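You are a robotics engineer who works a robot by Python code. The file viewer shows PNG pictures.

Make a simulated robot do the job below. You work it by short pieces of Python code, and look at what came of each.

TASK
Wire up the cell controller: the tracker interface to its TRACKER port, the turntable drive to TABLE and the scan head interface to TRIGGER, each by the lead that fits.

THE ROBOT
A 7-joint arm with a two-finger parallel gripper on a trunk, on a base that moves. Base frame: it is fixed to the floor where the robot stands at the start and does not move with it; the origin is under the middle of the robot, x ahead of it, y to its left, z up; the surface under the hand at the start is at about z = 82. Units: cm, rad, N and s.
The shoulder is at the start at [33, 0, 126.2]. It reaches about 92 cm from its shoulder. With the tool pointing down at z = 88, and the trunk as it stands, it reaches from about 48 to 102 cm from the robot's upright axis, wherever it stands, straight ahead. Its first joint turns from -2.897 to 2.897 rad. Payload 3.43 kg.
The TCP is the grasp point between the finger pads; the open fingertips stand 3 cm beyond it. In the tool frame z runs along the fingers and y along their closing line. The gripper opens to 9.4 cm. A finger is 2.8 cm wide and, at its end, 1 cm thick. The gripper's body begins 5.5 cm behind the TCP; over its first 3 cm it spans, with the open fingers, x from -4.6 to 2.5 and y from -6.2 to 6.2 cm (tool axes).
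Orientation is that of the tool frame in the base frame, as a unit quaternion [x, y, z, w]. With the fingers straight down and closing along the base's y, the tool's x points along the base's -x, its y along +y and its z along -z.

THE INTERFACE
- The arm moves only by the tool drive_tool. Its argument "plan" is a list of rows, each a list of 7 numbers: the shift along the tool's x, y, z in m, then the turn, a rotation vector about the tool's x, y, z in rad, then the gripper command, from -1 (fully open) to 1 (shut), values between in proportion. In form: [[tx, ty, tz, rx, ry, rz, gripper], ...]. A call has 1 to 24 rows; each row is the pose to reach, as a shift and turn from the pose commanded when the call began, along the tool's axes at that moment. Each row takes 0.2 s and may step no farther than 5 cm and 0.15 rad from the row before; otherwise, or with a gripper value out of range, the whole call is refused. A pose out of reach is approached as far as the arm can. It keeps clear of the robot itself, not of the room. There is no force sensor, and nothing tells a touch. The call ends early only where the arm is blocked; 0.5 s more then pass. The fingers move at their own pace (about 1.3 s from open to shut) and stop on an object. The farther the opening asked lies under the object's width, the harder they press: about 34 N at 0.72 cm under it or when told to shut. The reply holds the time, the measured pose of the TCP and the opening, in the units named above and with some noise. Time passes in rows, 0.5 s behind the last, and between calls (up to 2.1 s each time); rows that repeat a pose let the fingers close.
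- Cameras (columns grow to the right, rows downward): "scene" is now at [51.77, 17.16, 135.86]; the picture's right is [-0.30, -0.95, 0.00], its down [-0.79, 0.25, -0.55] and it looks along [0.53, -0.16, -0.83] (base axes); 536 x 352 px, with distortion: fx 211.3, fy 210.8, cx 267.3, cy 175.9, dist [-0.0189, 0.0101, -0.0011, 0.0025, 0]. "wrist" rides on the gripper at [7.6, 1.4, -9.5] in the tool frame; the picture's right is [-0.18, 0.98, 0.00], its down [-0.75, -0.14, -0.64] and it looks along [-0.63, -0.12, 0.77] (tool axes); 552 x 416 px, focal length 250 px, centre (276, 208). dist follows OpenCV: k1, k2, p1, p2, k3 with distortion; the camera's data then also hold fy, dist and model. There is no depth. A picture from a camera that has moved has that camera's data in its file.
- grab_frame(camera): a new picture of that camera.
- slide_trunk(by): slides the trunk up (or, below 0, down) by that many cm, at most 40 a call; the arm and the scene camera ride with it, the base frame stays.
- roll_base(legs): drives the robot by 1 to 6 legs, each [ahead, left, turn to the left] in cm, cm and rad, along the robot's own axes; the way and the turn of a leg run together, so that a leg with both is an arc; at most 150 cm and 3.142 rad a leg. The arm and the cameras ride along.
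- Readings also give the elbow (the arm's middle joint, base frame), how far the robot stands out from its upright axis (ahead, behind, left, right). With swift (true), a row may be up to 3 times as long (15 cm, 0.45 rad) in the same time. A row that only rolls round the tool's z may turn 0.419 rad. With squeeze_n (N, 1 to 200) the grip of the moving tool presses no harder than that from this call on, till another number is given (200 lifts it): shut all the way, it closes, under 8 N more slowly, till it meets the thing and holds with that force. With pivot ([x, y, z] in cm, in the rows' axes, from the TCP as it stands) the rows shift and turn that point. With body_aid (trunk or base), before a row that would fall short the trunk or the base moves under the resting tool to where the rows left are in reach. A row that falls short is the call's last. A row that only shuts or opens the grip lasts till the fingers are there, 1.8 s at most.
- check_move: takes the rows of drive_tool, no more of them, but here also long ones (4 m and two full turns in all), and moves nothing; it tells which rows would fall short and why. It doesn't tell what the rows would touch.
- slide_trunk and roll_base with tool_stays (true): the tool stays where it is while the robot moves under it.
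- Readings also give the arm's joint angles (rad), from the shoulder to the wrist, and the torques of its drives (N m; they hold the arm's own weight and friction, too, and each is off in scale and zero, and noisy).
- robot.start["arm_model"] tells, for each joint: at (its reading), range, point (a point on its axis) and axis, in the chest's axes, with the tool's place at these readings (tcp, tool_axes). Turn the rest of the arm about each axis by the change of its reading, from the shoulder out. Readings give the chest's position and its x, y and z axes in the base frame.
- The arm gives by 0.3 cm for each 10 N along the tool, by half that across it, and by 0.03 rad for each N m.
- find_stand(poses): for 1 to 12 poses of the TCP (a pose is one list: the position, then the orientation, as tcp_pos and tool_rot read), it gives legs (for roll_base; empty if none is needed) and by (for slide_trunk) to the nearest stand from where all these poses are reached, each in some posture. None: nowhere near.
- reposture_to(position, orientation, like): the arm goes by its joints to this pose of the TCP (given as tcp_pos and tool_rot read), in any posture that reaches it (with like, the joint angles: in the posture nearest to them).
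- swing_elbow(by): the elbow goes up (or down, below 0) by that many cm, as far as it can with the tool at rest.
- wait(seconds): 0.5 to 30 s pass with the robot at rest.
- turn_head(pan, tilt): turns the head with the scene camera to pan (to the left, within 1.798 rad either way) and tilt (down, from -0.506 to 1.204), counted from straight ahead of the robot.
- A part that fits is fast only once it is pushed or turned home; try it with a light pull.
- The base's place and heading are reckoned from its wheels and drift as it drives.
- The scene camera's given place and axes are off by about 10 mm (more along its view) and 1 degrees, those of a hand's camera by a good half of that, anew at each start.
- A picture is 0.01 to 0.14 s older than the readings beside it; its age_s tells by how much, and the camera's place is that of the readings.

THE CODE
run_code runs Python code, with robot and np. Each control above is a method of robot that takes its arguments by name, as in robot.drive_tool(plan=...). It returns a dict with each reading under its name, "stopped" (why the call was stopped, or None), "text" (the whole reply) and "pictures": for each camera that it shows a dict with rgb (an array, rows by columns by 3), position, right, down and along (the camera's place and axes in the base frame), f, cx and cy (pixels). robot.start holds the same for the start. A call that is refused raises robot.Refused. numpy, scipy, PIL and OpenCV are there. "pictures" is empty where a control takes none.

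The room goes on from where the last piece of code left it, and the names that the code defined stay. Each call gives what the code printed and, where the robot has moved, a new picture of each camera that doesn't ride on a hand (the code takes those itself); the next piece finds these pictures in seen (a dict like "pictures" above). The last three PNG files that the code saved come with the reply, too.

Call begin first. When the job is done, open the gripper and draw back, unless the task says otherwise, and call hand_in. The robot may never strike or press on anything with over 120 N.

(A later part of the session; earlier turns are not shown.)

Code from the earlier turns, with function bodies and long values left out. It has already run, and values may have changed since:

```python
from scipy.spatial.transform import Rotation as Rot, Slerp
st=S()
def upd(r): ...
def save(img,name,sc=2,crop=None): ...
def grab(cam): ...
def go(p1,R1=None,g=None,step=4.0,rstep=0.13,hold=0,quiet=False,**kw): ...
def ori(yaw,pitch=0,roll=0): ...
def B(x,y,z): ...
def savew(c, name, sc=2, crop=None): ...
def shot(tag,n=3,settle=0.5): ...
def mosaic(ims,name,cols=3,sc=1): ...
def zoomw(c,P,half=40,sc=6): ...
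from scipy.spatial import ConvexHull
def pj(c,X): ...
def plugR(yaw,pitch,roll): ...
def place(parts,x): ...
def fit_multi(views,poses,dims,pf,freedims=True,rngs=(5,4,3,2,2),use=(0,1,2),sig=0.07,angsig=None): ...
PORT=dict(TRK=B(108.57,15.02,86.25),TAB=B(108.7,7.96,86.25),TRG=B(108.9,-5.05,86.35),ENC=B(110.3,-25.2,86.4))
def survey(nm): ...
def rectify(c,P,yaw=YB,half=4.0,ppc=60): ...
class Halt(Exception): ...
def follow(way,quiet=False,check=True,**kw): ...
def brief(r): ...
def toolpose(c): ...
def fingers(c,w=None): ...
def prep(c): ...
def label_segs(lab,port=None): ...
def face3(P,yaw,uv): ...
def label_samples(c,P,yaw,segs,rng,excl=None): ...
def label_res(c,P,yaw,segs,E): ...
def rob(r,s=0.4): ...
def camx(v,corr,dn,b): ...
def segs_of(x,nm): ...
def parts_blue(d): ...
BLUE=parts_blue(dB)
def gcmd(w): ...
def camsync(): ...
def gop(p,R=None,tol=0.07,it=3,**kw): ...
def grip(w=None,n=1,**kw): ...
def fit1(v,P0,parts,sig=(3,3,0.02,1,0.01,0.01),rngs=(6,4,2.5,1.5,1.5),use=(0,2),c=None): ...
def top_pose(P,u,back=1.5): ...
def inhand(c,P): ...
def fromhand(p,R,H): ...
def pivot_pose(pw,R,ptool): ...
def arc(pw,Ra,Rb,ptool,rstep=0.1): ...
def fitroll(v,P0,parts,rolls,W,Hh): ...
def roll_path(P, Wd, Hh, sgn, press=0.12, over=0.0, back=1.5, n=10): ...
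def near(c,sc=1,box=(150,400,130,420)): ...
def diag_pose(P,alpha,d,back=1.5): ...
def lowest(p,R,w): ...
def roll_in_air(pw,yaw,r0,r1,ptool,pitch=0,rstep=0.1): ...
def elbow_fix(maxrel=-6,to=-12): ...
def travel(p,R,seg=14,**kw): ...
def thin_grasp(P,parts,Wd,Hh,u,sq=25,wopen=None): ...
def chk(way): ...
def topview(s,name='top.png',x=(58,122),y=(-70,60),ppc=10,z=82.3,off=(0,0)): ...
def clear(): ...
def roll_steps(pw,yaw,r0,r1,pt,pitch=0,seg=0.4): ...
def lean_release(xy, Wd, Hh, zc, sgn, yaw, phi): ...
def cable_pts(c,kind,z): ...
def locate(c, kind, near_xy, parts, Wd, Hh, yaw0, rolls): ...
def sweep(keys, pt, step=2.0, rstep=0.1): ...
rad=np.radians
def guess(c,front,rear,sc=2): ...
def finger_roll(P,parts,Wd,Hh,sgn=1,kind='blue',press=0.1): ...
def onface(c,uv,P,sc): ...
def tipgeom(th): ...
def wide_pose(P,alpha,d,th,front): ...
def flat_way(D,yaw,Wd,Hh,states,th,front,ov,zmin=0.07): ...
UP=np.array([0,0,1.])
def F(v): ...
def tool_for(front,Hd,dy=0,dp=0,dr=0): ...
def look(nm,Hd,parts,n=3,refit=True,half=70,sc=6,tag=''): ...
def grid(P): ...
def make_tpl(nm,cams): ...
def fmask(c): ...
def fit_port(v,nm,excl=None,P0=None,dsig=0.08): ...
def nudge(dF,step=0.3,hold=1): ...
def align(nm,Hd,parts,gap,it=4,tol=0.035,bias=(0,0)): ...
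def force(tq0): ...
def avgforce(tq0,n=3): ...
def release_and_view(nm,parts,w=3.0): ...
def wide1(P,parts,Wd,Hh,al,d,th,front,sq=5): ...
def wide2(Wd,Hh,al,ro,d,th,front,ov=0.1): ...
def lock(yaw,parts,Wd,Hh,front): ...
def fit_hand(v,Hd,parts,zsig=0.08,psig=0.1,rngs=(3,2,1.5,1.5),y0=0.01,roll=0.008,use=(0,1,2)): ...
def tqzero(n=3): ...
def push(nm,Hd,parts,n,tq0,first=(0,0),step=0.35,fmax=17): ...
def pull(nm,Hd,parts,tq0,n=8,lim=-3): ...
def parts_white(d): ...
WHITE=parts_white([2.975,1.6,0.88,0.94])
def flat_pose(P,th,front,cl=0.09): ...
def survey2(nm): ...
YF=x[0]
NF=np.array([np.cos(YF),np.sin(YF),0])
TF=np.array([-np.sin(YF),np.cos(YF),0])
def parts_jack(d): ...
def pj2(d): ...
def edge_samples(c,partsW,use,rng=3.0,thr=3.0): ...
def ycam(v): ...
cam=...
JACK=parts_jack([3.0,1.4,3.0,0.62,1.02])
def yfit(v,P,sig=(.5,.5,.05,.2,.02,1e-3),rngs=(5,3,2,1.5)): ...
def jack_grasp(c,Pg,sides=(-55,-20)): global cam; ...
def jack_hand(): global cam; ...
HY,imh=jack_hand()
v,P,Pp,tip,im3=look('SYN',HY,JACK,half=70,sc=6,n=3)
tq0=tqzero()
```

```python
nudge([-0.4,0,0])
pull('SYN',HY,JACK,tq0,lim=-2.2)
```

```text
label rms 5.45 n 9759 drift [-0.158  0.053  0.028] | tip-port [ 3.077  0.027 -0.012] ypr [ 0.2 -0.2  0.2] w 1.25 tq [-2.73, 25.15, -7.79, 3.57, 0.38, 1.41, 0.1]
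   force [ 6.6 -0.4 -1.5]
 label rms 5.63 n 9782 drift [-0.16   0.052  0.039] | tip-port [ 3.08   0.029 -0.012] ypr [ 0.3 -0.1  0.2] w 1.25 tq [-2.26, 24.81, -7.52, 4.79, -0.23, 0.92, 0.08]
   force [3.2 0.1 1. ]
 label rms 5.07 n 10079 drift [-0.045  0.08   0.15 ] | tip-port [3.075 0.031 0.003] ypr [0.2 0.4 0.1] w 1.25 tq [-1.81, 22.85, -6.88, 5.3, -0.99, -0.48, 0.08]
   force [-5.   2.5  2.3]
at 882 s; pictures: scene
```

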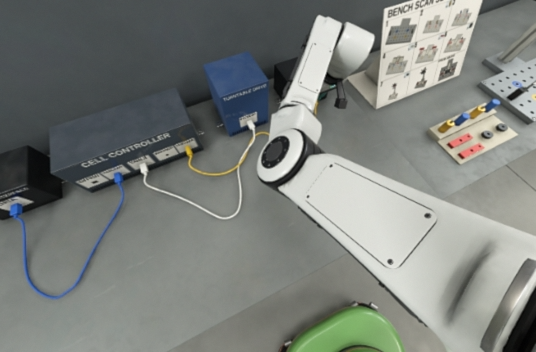

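```python
nudge([0.65,0,0],step=0.2); print(avgforce(tq0)); look('SYN',HY,JACK,n=2)
nudge([-0.3,0,0],step=0.2); print(avgforce(tq0))
v=release_and_view('SYN',JACK)
```

```text
[11.8 -2.9  0.2]
 label rms 5.44 n 10151 drift [ 0.    -0.019  0.05 ] | tip-port [ 3.092  0.038 -0.029] ypr [ 0.5 -0.6  0.5] w 1.25 tq [-1.93, 28.88, -9.51, 5.21, 0.75, 2.75, 0.06]
[3.5 1.  2.3]
width 2.92
width 6.95
fit rms 0.31 n 53 B [111.317 -48.32   86.478] ypr [ 0.056 -0.888  0.409]
body front - port [-0.079  0.005 -0.   ]
at 893 s; pictures: scene, m.png
```

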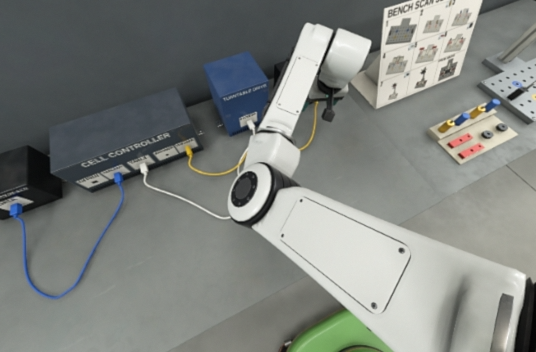

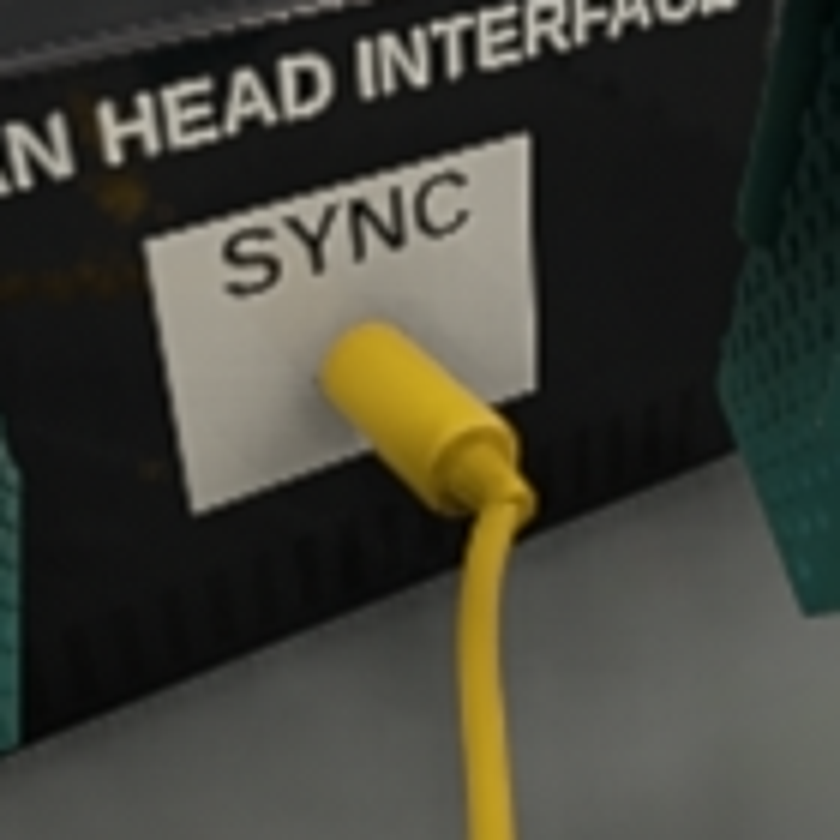

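```python
go(st.p-NF*4+UP*3,quiet=True)
travel(PORT['ENC']-NF*10+UP*5-TF*1,ori(YF+rad(50),rad(20)),g=gcmd(9))
v=shot('chk',4); savew(v,'w.png',2)
save(zoomw(v,PORT['ENC']-NF*1.0,45,10),'m.png',1)
```

```text
t 897.7 B [ 99.817 -26.607  91.37 ] err [-0.188 -0.046 -0.017] rerr [ 0.003 -0.     0.001] w 8.95 | j [-0.822, 0.698, 1.161, 1.765, -0.326, -1.913, -1.306] elb [ 70. -12. 102.]
at 898 s; pictures: scene, w.png, m.png
```

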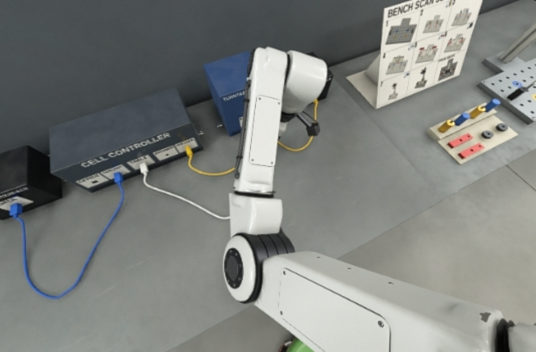

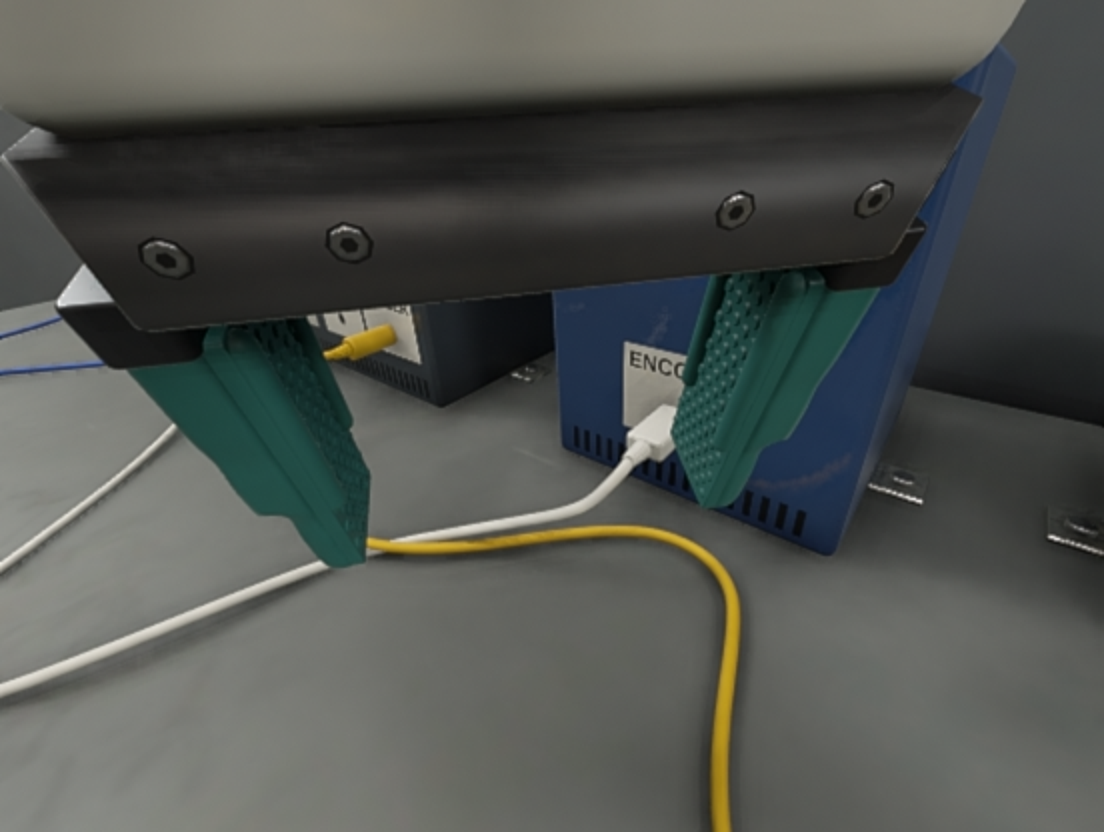

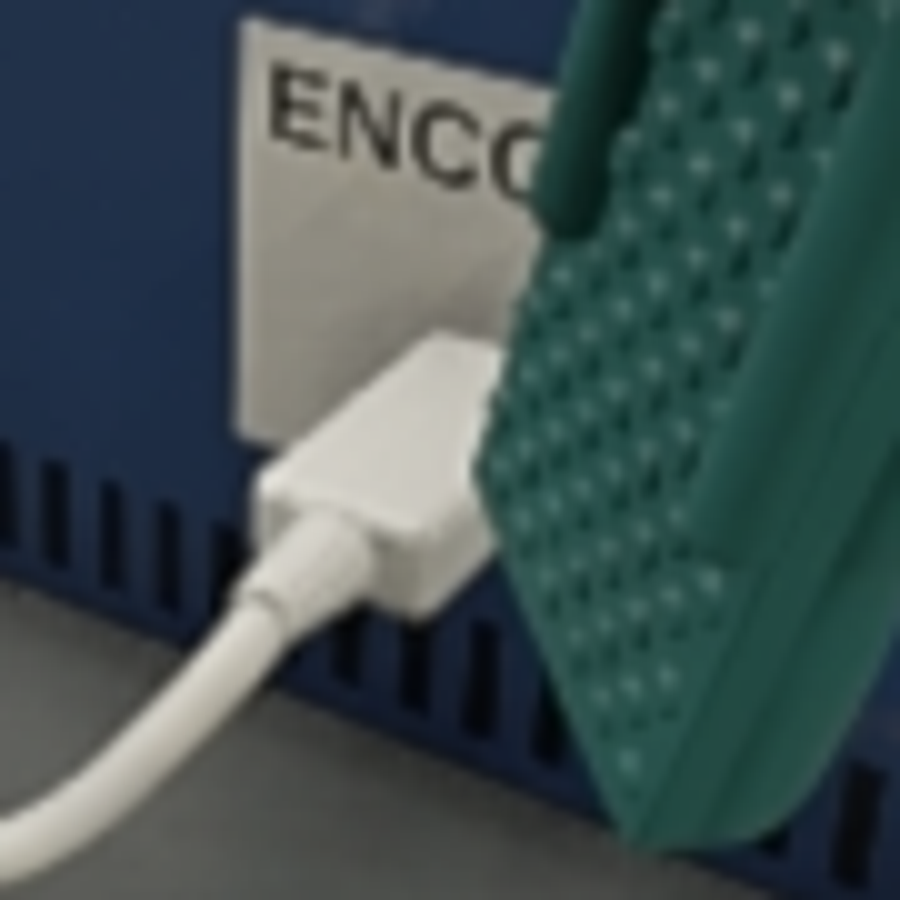

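```python
for k,val in list(globals().items()):
    if isinstance(val,tuple) and len(val)==2 and isinstance(val[1],Rot): print(k,np.round(val[0],2),np.degrees(val[1].as_euler('ZYX')).round(1))
print([np.ptp(p,axis=0).round(2) for p in WHITE],[p[:,0].min() for p in WHITE])
```

```text
H [-1.48  0.14  3.14] [-179.8   -0.1  -90.2]
Hd [-1.34  0.04  3.08] [179.7  -0.1 -89.8]
H2 [-1.53  0.01  3.34] [-179.8  -18.9 -179.5]
HB [-1.77  0.03  3.61] [179.4 -28.4 179.6]
H0 [-1.44  0.13  3.43] [-179.9  -19.9 -180. ]
HW [-1.36  0.01  3.84] [ 180.   -21.9 -179.6]
HY [-1.41  0.03  3.32] [180. -20. 180.]
HY1 [-1.4   0.03  3.39] [180.  -19.6 180. ]
[array([2.98, 1.6 , 0.88]), array([0.94, 1.2 , 0.45]), array([1.  , 0.76, 0.76])] [np.float64(-2.975), np.float64(0.0), np.float64(-3.975)]
at 898 s; pictures: none, as the robot has not moved
```

```python
HE=(np.array([-1.6,0.02,3.2]),Rot.from_euler('ZYX',[np.pi,-rad(28),np.pi]))
p,R=tool_for(PORT['ENC']-NF*0.3,HE)
travel(p-NF*4+UP*4,R,g=gcmd(3.2))
gop(p-NF*1+UP*2.5,R,step=1.5); grip(3.2)
v=shot('chk',3)
P0=np.concatenate([PORT['ENC'],[YF,0,0]]); ex=[ConvexHull(pj(cam(v),V)).equations for V in place(WHITE,P0)]
P,rms,k=fit_port(v,'ENC',ex); print(F(P-PORT['ENC']),rms,k); P0[:3]=P
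x,im=fit1(v,P0,WHITE,sig=(.3,.05,.05,.05,.05,.1),rngs=(4,2.5,1.5)); print('body front - port',F(x[:3]-P))
savew(v,'w.png',2); mosaic([im],'m.png',1)
```

```text
t 900.8 B [102.367 -25.6    92.66 ] err [-0.41  -0.057  0.199] rerr [ 0.005 -0.008 -0.   ] w 3.2 | j [-1.073, 0.819, 1.389, 1.819, -0.585, -1.447, -0.546] elb [ 66.  -6. 105.]
at [105.677 -25.487  90.824] err [-0.1    0.016 -0.138] rerr [ 0.003 -0.003  0.007] w 3.2 j [-0.981, 0.824, 1.337, 1.667, -0.581, -1.381, -0.517] elb [ 69.  -7. 105.]
width 3.2
[0.003 0.106 0.007] 9.733363930130013 8665
fit rms 0.30 n 63 B [109.946 -25.323  86.404] ypr [ 1.144  1.236 -0.888]
body front - port [-0.047 -0.001  0.009]
at 904 s; pictures: scene, w.png, m.png
```

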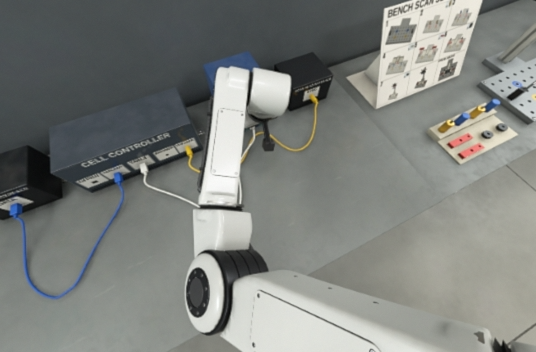

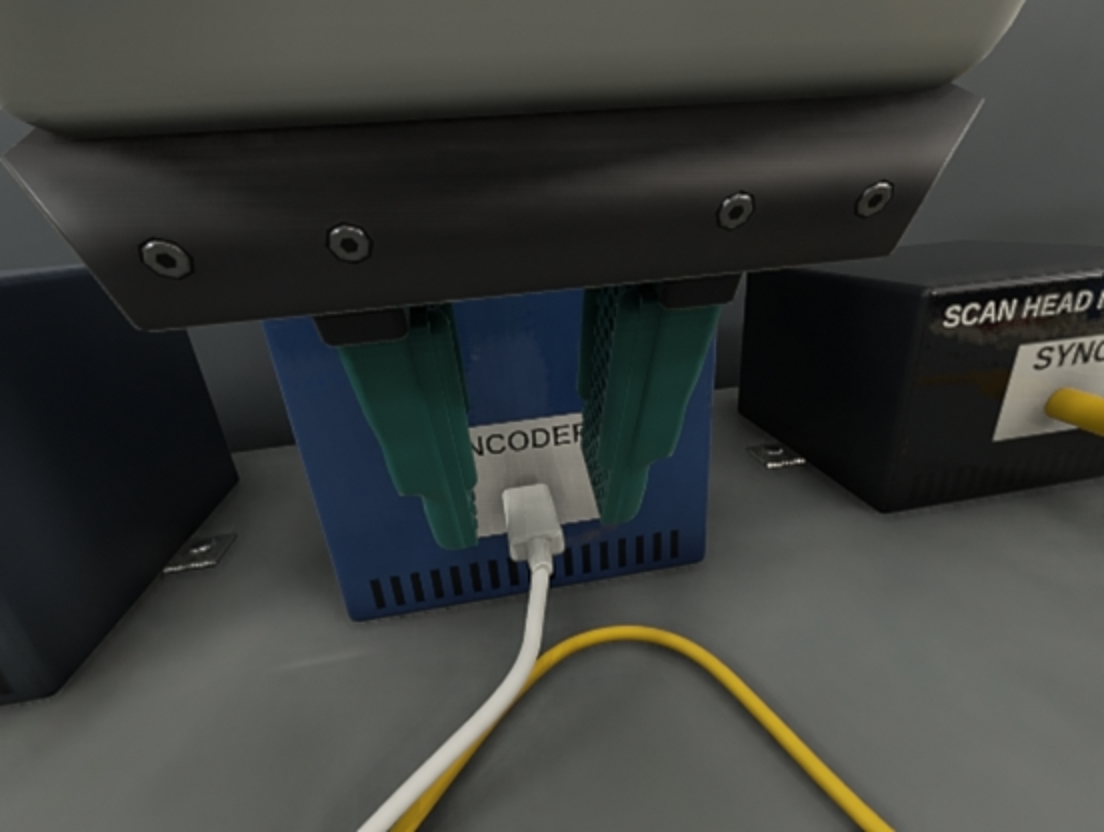

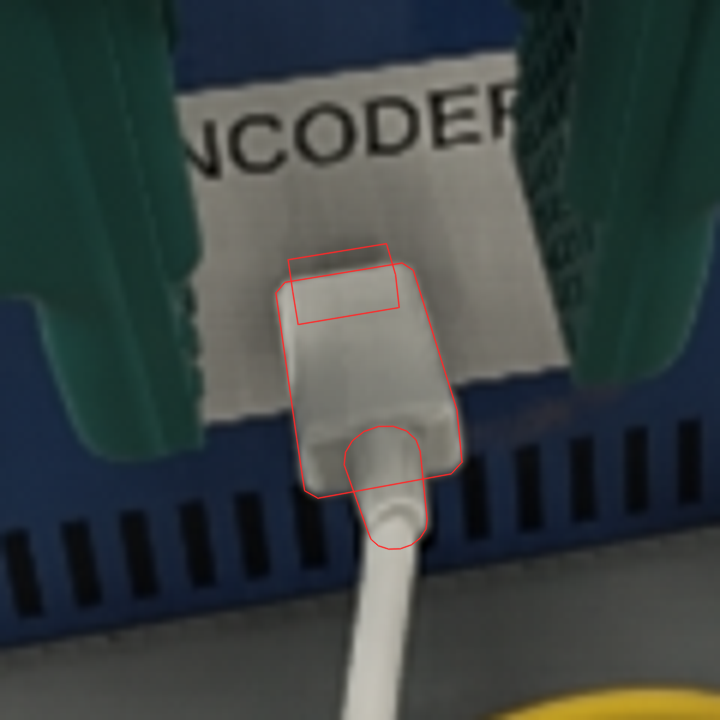

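```python
p,R=tool_for(P-NF*0.3,HE)
go(p+UP*1.2,R,step=0.8,quiet=True); gop(p,R,step=0.5)
def meas(nm,parts,n=3):
    v=shot('chk',n)
    P0=np.concatenate([PORT[nm],[YF,0,0]]); ex=[ConvexHull(pj(cam(v),V)).equations for V in place(parts,P0)]
    P,rms,k=fit_port(v,nm,ex); P0[:3]=P
    x,im=fit1(v,P0,parts,sig=(.3,.05,.05,.05,.05,.1),rngs=(4,2.5,1.5)); print('rms',round(rms,1),'body front - port',F(x[:3]-P))
    return v,x,im
v,x,im=meas('ENC',WHITE); Hn=inhand(v,x); print(Hn[0],np.degrees(Hn[1].as_euler('ZYX')))
if abs(Hn[0][1]-0.02)>0.04:
    go(st.p+st.R.apply([0,Hn[0][1]-0.02,0]),quiet=True,hold=1)
    v,x,im=meas('ENC',WHITE); Hn=inhand(v,x); print(Hn[0],np.degrees(Hn[1].as_euler('ZYX')))
mosaic([im],'m.png',1)
```

```text
at [106.899 -25.502  88.343] err [ 0.121 -0.118 -0.126] rerr [-0.    -0.    -0.003] w 3.2 j [-0.956, 0.813, 1.342, 1.578, -0.578, -1.306, -0.483] elb [ 69.  -8. 105.]
Traceback (most recent call last):
  File "code125", line 9, in <module>
    v,x,im=meas('ENC',WHITE); Hn=inhand(v,x); print(Hn[0],np.degrees(Hn[1].as_euler('ZYX')))
           ~~~~^^^^^^^^^^^^^
  File "code125", line 4, in meas
    v=shot('chk',n)
  File "code8", line 8, in shot
    c=wshot(tag,n); c['q']=np.array(st.last['joint angles']); c['chest']=(np.array(st.last['chest position']),np.array(st.last['chest axes']).T)
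  File "code6", line 17, in wshot
    c['tcp'],c['R']=meas(); c['cmd']=(st.p.copy(),st.R); c['tag']=tag; c['w']=st.last['width']
                    ~~~~^^
TypeError: meas() missing 2 required positional arguments: 'nm' and 'parts'
at 908 s; pictures: scene
```

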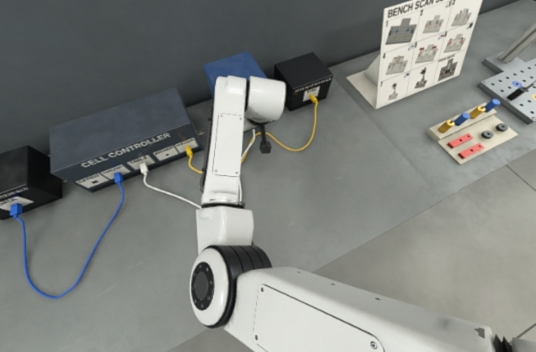

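```python
seatmeas=meas
def meas():
    return np.array(st.last['tcp_pos'],float), Rot.from_quat(st.last['tool_rot'])
v,x,im=seatmeas('ENC',WHITE); Hn=inhand(v,x); print(Hn[0],np.degrees(Hn[1].as_euler('ZYX')))
for k in range(2):
  if abs(Hn[0][1]-0.02)>0.05:
    go(st.p+st.R.apply([0,0.9*(Hn[0][1]-0.02),0]),quiet=True,hold=1)
    v,x,im=seatmeas('ENC',WHITE); Hn=inhand(v,x); print(Hn[0],np.degrees(Hn[1].as_euler('ZYX')))
mosaic([im],'m.png',1)
```

```text
fit rms 0.28 n 67 B [110.012 -25.516  86.369] ypr [1.14  1.728 0.013]
rms 17.3 body front - port [-0.036 -0.004  0.014]
[-1.814 -0.033  3.217] [ 179.325  -26.288 -179.658]
fit rms 0.28 n 67 B [110.019 -25.516  86.369] ypr [1.146 1.696 0.108]
rms 16.9 body front - port [-0.028 -0.005  0.013]
[-1.821 -0.034  3.219] [ 179.322  -26.319 -179.56 ]
fit rms 0.39 n 69 B [110.116 -25.441  86.368] ypr [ 1.104  2.014 -0.079]
rms 16.4 body front - port [ 0.019 -0.007 -0.003]
[-1.851  0.045  3.323] [ 179.388  -26.031 -179.815]
at 911 s; pictures: scene, m.png
```

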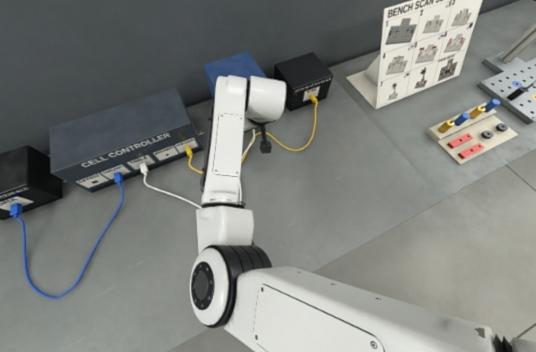

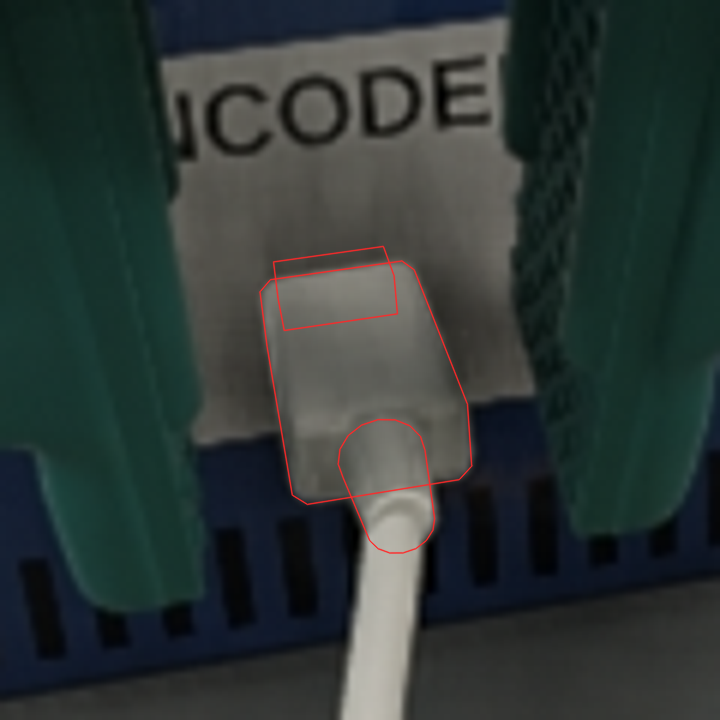

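```python
tq0=tqzero()
grip(squeeze_n=30,n=4); print(avgforce(tq0))
look('ENC',Hn,WHITE,n=2)
for k in range(5):
    nudge([0.2,0,0],step=0.15); v,P,Pp,tip,im=look('ENC',Hn,WHITE,n=2); f=avgforce(tq0,2); print('   force',f)
    if f[0]>15: break
for j in range(4):
    nudge([-0.18,0,0],step=0.2); f=avgforce(tq0,2); print('   force',f)
    if f[0]<6: break
v=release_and_view('ENC',WHITE,w=3.2)
```

```text
width 1.49
[ 0.8 -0.1 -1.1]
 label rms 14.58 n 10757 drift [ 0.098 -0.001 -0.021] | tip-port [1.004 0.028 0.028] ypr [ 0.4  2.  -0.1] w 1.49 tq [-1.36, 18.81, -7.33, 4.54, -0.61, 0.61, 0.03]
 label rms 15.06 n 10544 drift [0.02  0.033 0.097] | tip-port [1.003 0.027 0.026] ypr [ 0.3  1.8 -0. ] w 1.49 tq [-1.98, 19.38, -8.21, 4.44, -0.24, 1.27, 0.1]
   force [ 4.7  0.2 -1.6]
 label rms 14.14 n 10650 drift [0.094 0.121 0.017] | tip-port [1.019 0.029 0.018] ypr [ 0.6  1.4 -0. ] w 1.49 tq [-0.7, 20.63, -8.98, 4.85, 0.03, 2.34, 0.25]
   force [10.  -1.5 -1.6]
 label rms 15.32 n 10621 drift [0.055 0.031 0.122] | tip-port [1.013 0.029 0.02 ] ypr [0.7 1.3 0.1] w 1.49 tq [1.16, 21.69, -10.0, 5.68, 0.03, 3.77, 0.25]
   force [15.8 -4.  -2. ]
   force [10.8 -1.8 -1.5]
   force [ 7.1 -1.6 -3.4]
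   force [ 1.2 -0.2 -1.4]
width 3.2
width 6.99
fit rms 0.31 n 57 B [109.958 -25.431  86.396] ypr [ 0.553  0.292 -1.76 ]
body front - port [-0.078 -0.006  0.017]
at 933 s; pictures: scene, m.png
```

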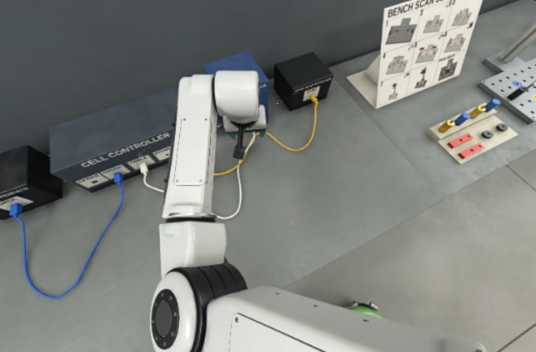

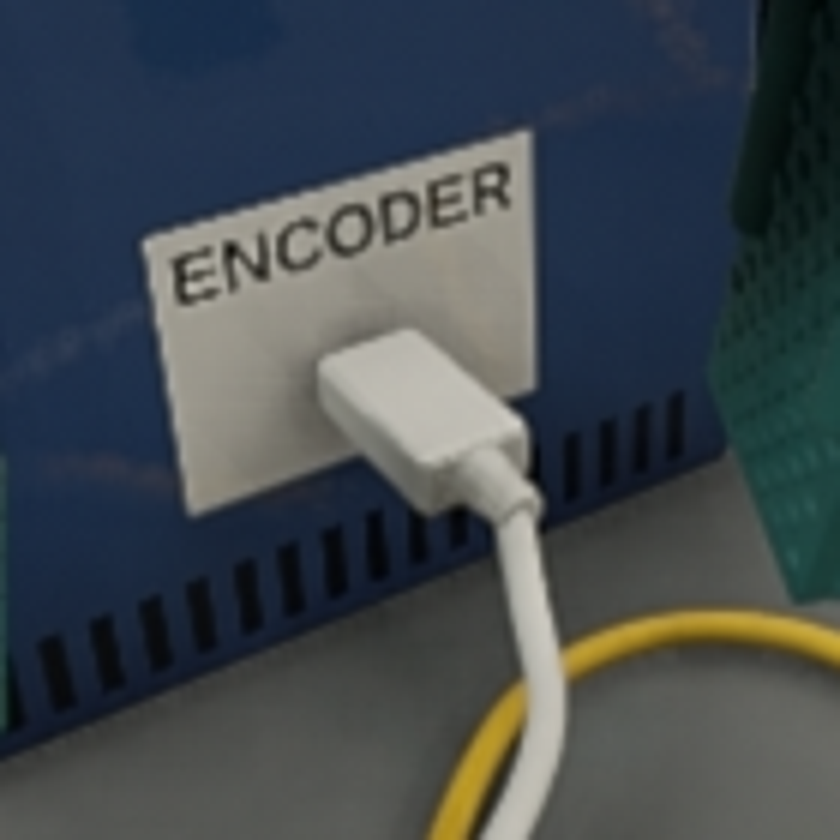

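```python
go(st.p-NF*4+UP*3,quiet=True)
ims=[]
for nm,parts in (('TRG',JACK),('TAB',WHITE),('TRK',BLUE)):
    travel(PORT[nm]-NF*9+UP*6.5+TF*3,ori(YF-0.35,rad(20)),g=gcmd(9))
    v,x,im=seatmeas(nm,parts); ims.append(zoomw(v,x[:3]-NF*1.5,65,4))
mosaic(ims,'m.png',3)
```

```text
t 935.9 B [100.047  -2.625  92.55 ] err [ 0.35  -0.058 -0.318] rerr [-0.002 -0.    -0.004] w 9.0 | j [-1.361, 0.981, 1.346, 1.421, -1.084, -1.351, 0.387] elb [ 60.   2. 110.]
fit rms 0.34 n 52 B [108.626  -5.49   86.351] ypr [ 0.002 -1.182  0.455]
rms 7.0 body front - port [-0.069 -0.011  0.003]
t 937.6 B [99.722 10.202 93.02 ] err [ 0.231 -0.228  0.147] rerr [-0.001  0.004 -0.004] w 9.0 | j [-1.339, 1.07, 1.248, 1.038, -1.22, -1.311, 0.754] elb [ 61.   4. 113.]
fit rms 0.26 n 51 B [108.427   7.481  86.417] ypr [ 0.844 -0.157 -1.262]
rms 8.2 body front - port [-0.056  0.003  0.012]
t 939.0 B [99.767 16.904 92.96 ] err [ 0.365 -0.458  0.071] rerr [-0.002  0.002 -0.002] w 9.0 | j [-1.244, 1.129, 1.15, 0.707, -1.271, -1.292, 1.002] elb [ 65.   3. 115.]
fit rms 0.22 n 48 B [108.416  14.49   86.412] ypr [1.105 0.195 0.489]
rms 16.1 body front - port [-0.09   0.003  0.011]
at 939 s; pictures: scene, m.png
```

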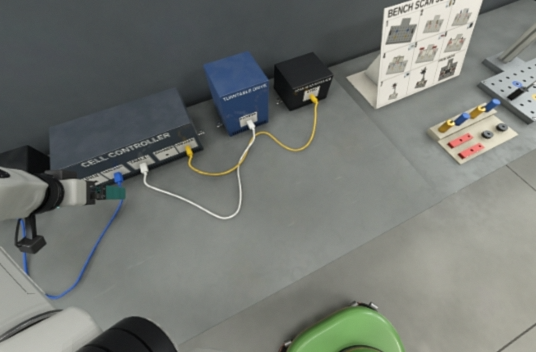

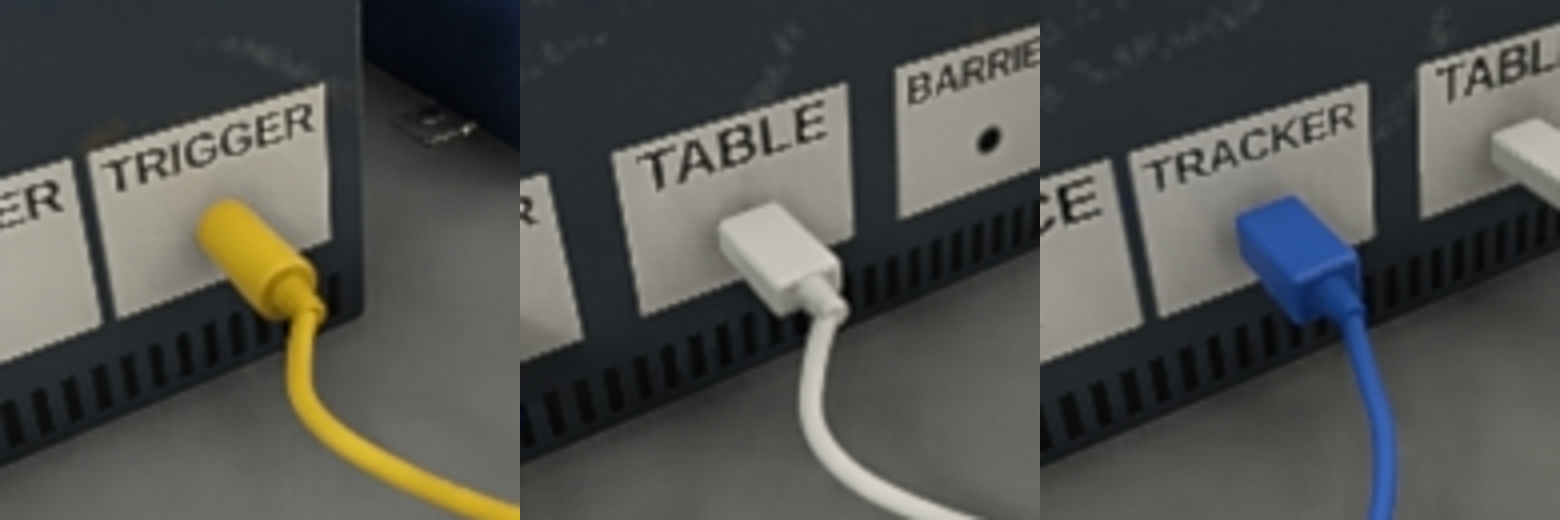

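```python
travel(B(93,16,96),ori(YF+rad(35),rad(20)),g=-1)
v=shot('chk',4); savew(v,'w.png',2)
travel(B(84,-8,108),ori(YF,rad(10)),g=-1)
travel(B(80,-42,108),ori(YF-rad(30),rad(10)),g=-1)
print(st.last['width'])
```

```text
t 941.8 B [93.272 15.93  95.99 ] err [ 0.272 -0.07  -0.01 ] rerr [ 0.003 -0.003  0.004] w 9.37 | j [-1.538, 1.075, 1.276, 1.351, -0.904, -1.384, -0.326] elb [ 55.   5. 113.]
t 945.4 B [ 84.081  -7.772 107.99 ] err [ 0.081  0.228 -0.01 ] rerr [ 0.005  0.002 -0.003] w 9.37 | j [-1.604, 1.26, 1.381, 2.089, -1.306, -1.726, -0.419] elb [ 52.   8. 119.]
elbow [ 70.  -0. 116.] chest z 130.04
t 949.5 B [ 79.758 -42.217 108.09 ] err [-0.242 -0.217  0.09 ] rerr [ 0.002 -0.001 -0.   ] w 9.37 | j [-0.674, 1.332, 1.452, 2.32, -1.312, -1.738, -1.077] elb [ 81.  -8. 122.]
9.37
at 949 s; pictures: scene, w.png
```

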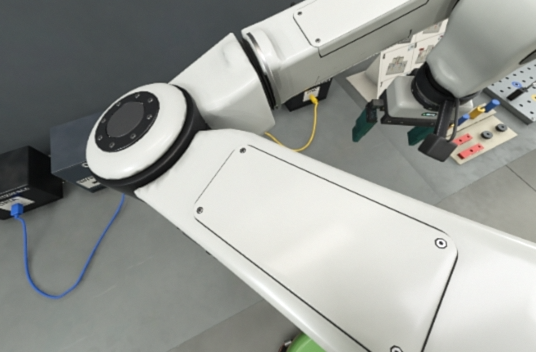

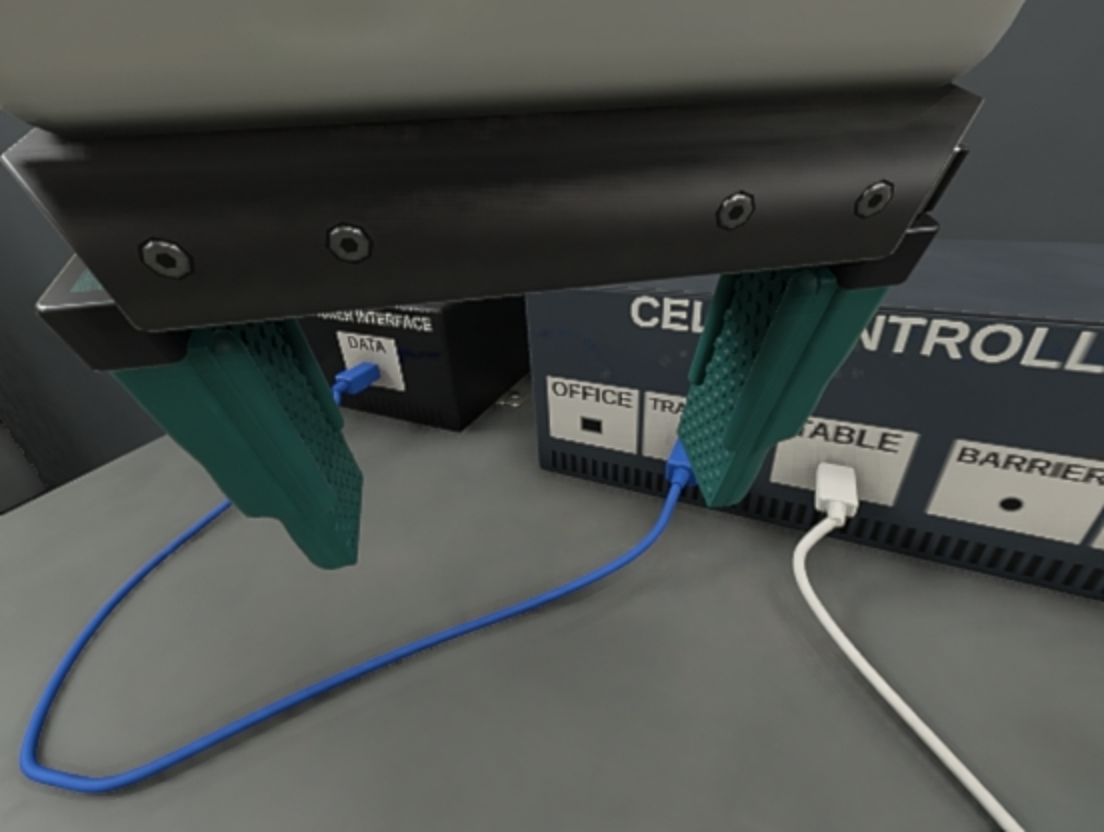

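```python
travel(B(80,-10,104),ori(YF,rad(10)),g=-1)
travel(B(76,24,103),ori(YF+rad(25),rad(10)),g=-1)
upd(robot.wait(seconds=2))
c=grab('scene')
from PIL import Image
Image.fromarray(c['rgb']).resize((1608,1056),Image.BICUBIC).save('final.png')
```

```text
elbow [ 70.   0. 116.] chest z 129.73
t 953.6 B [ 79.846  -9.89  104.28 ] err [-0.154  0.11   0.28 ] rerr [-0.003  0.001 -0.006] w 9.37 | j [-1.719, 1.286, 1.546, 2.227, -1.279, -1.606, -0.483] elb [ 49.   8. 120.]
t 956.7 B [ 76.322  23.948 102.92 ] err [ 0.322 -0.052 -0.08 ] rerr [-0.     0.005 -0.004] w 9.37 | j [-1.859, 1.339, 1.449, 1.335, -1.333, -1.463, 0.103] elb [ 44.   8. 122.]
at 959 s; pictures: scene, final.png
```

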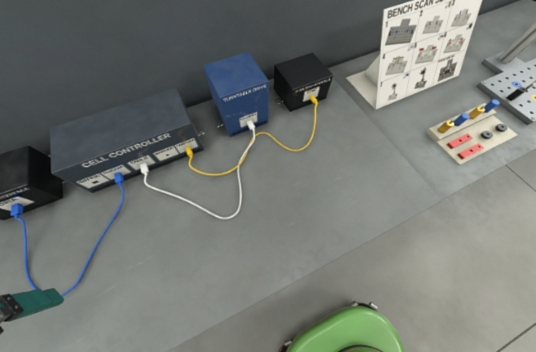

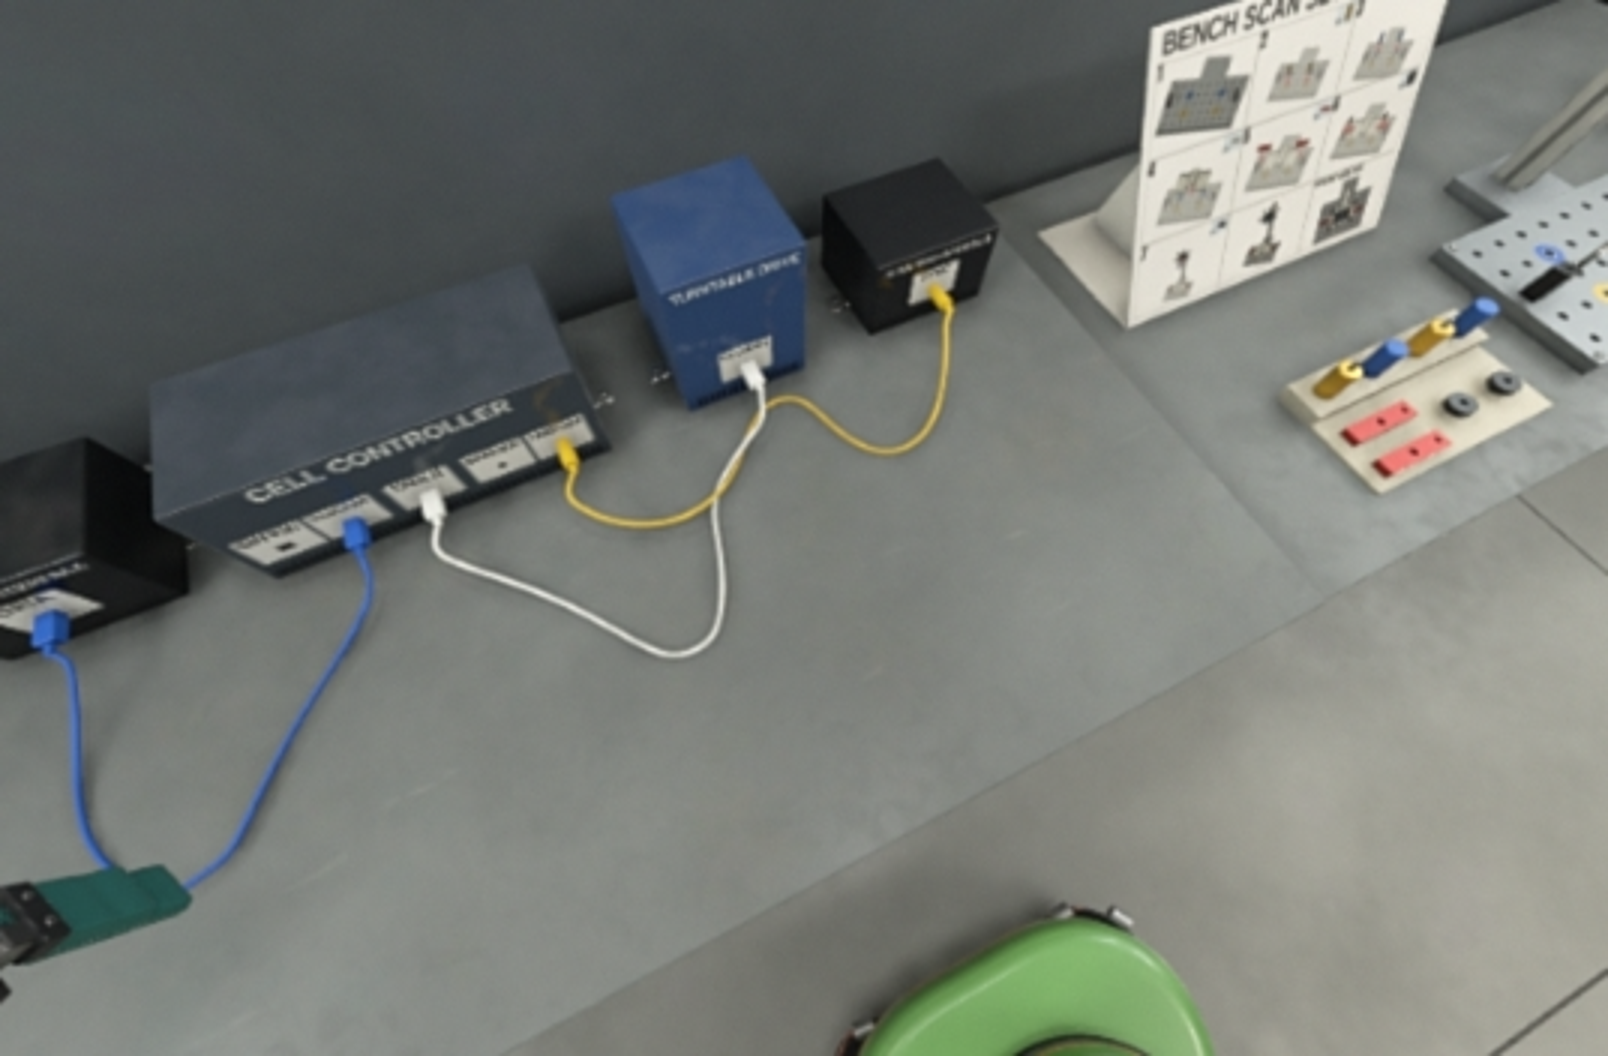

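Request:
hand_in()

```text
Handed in.
```

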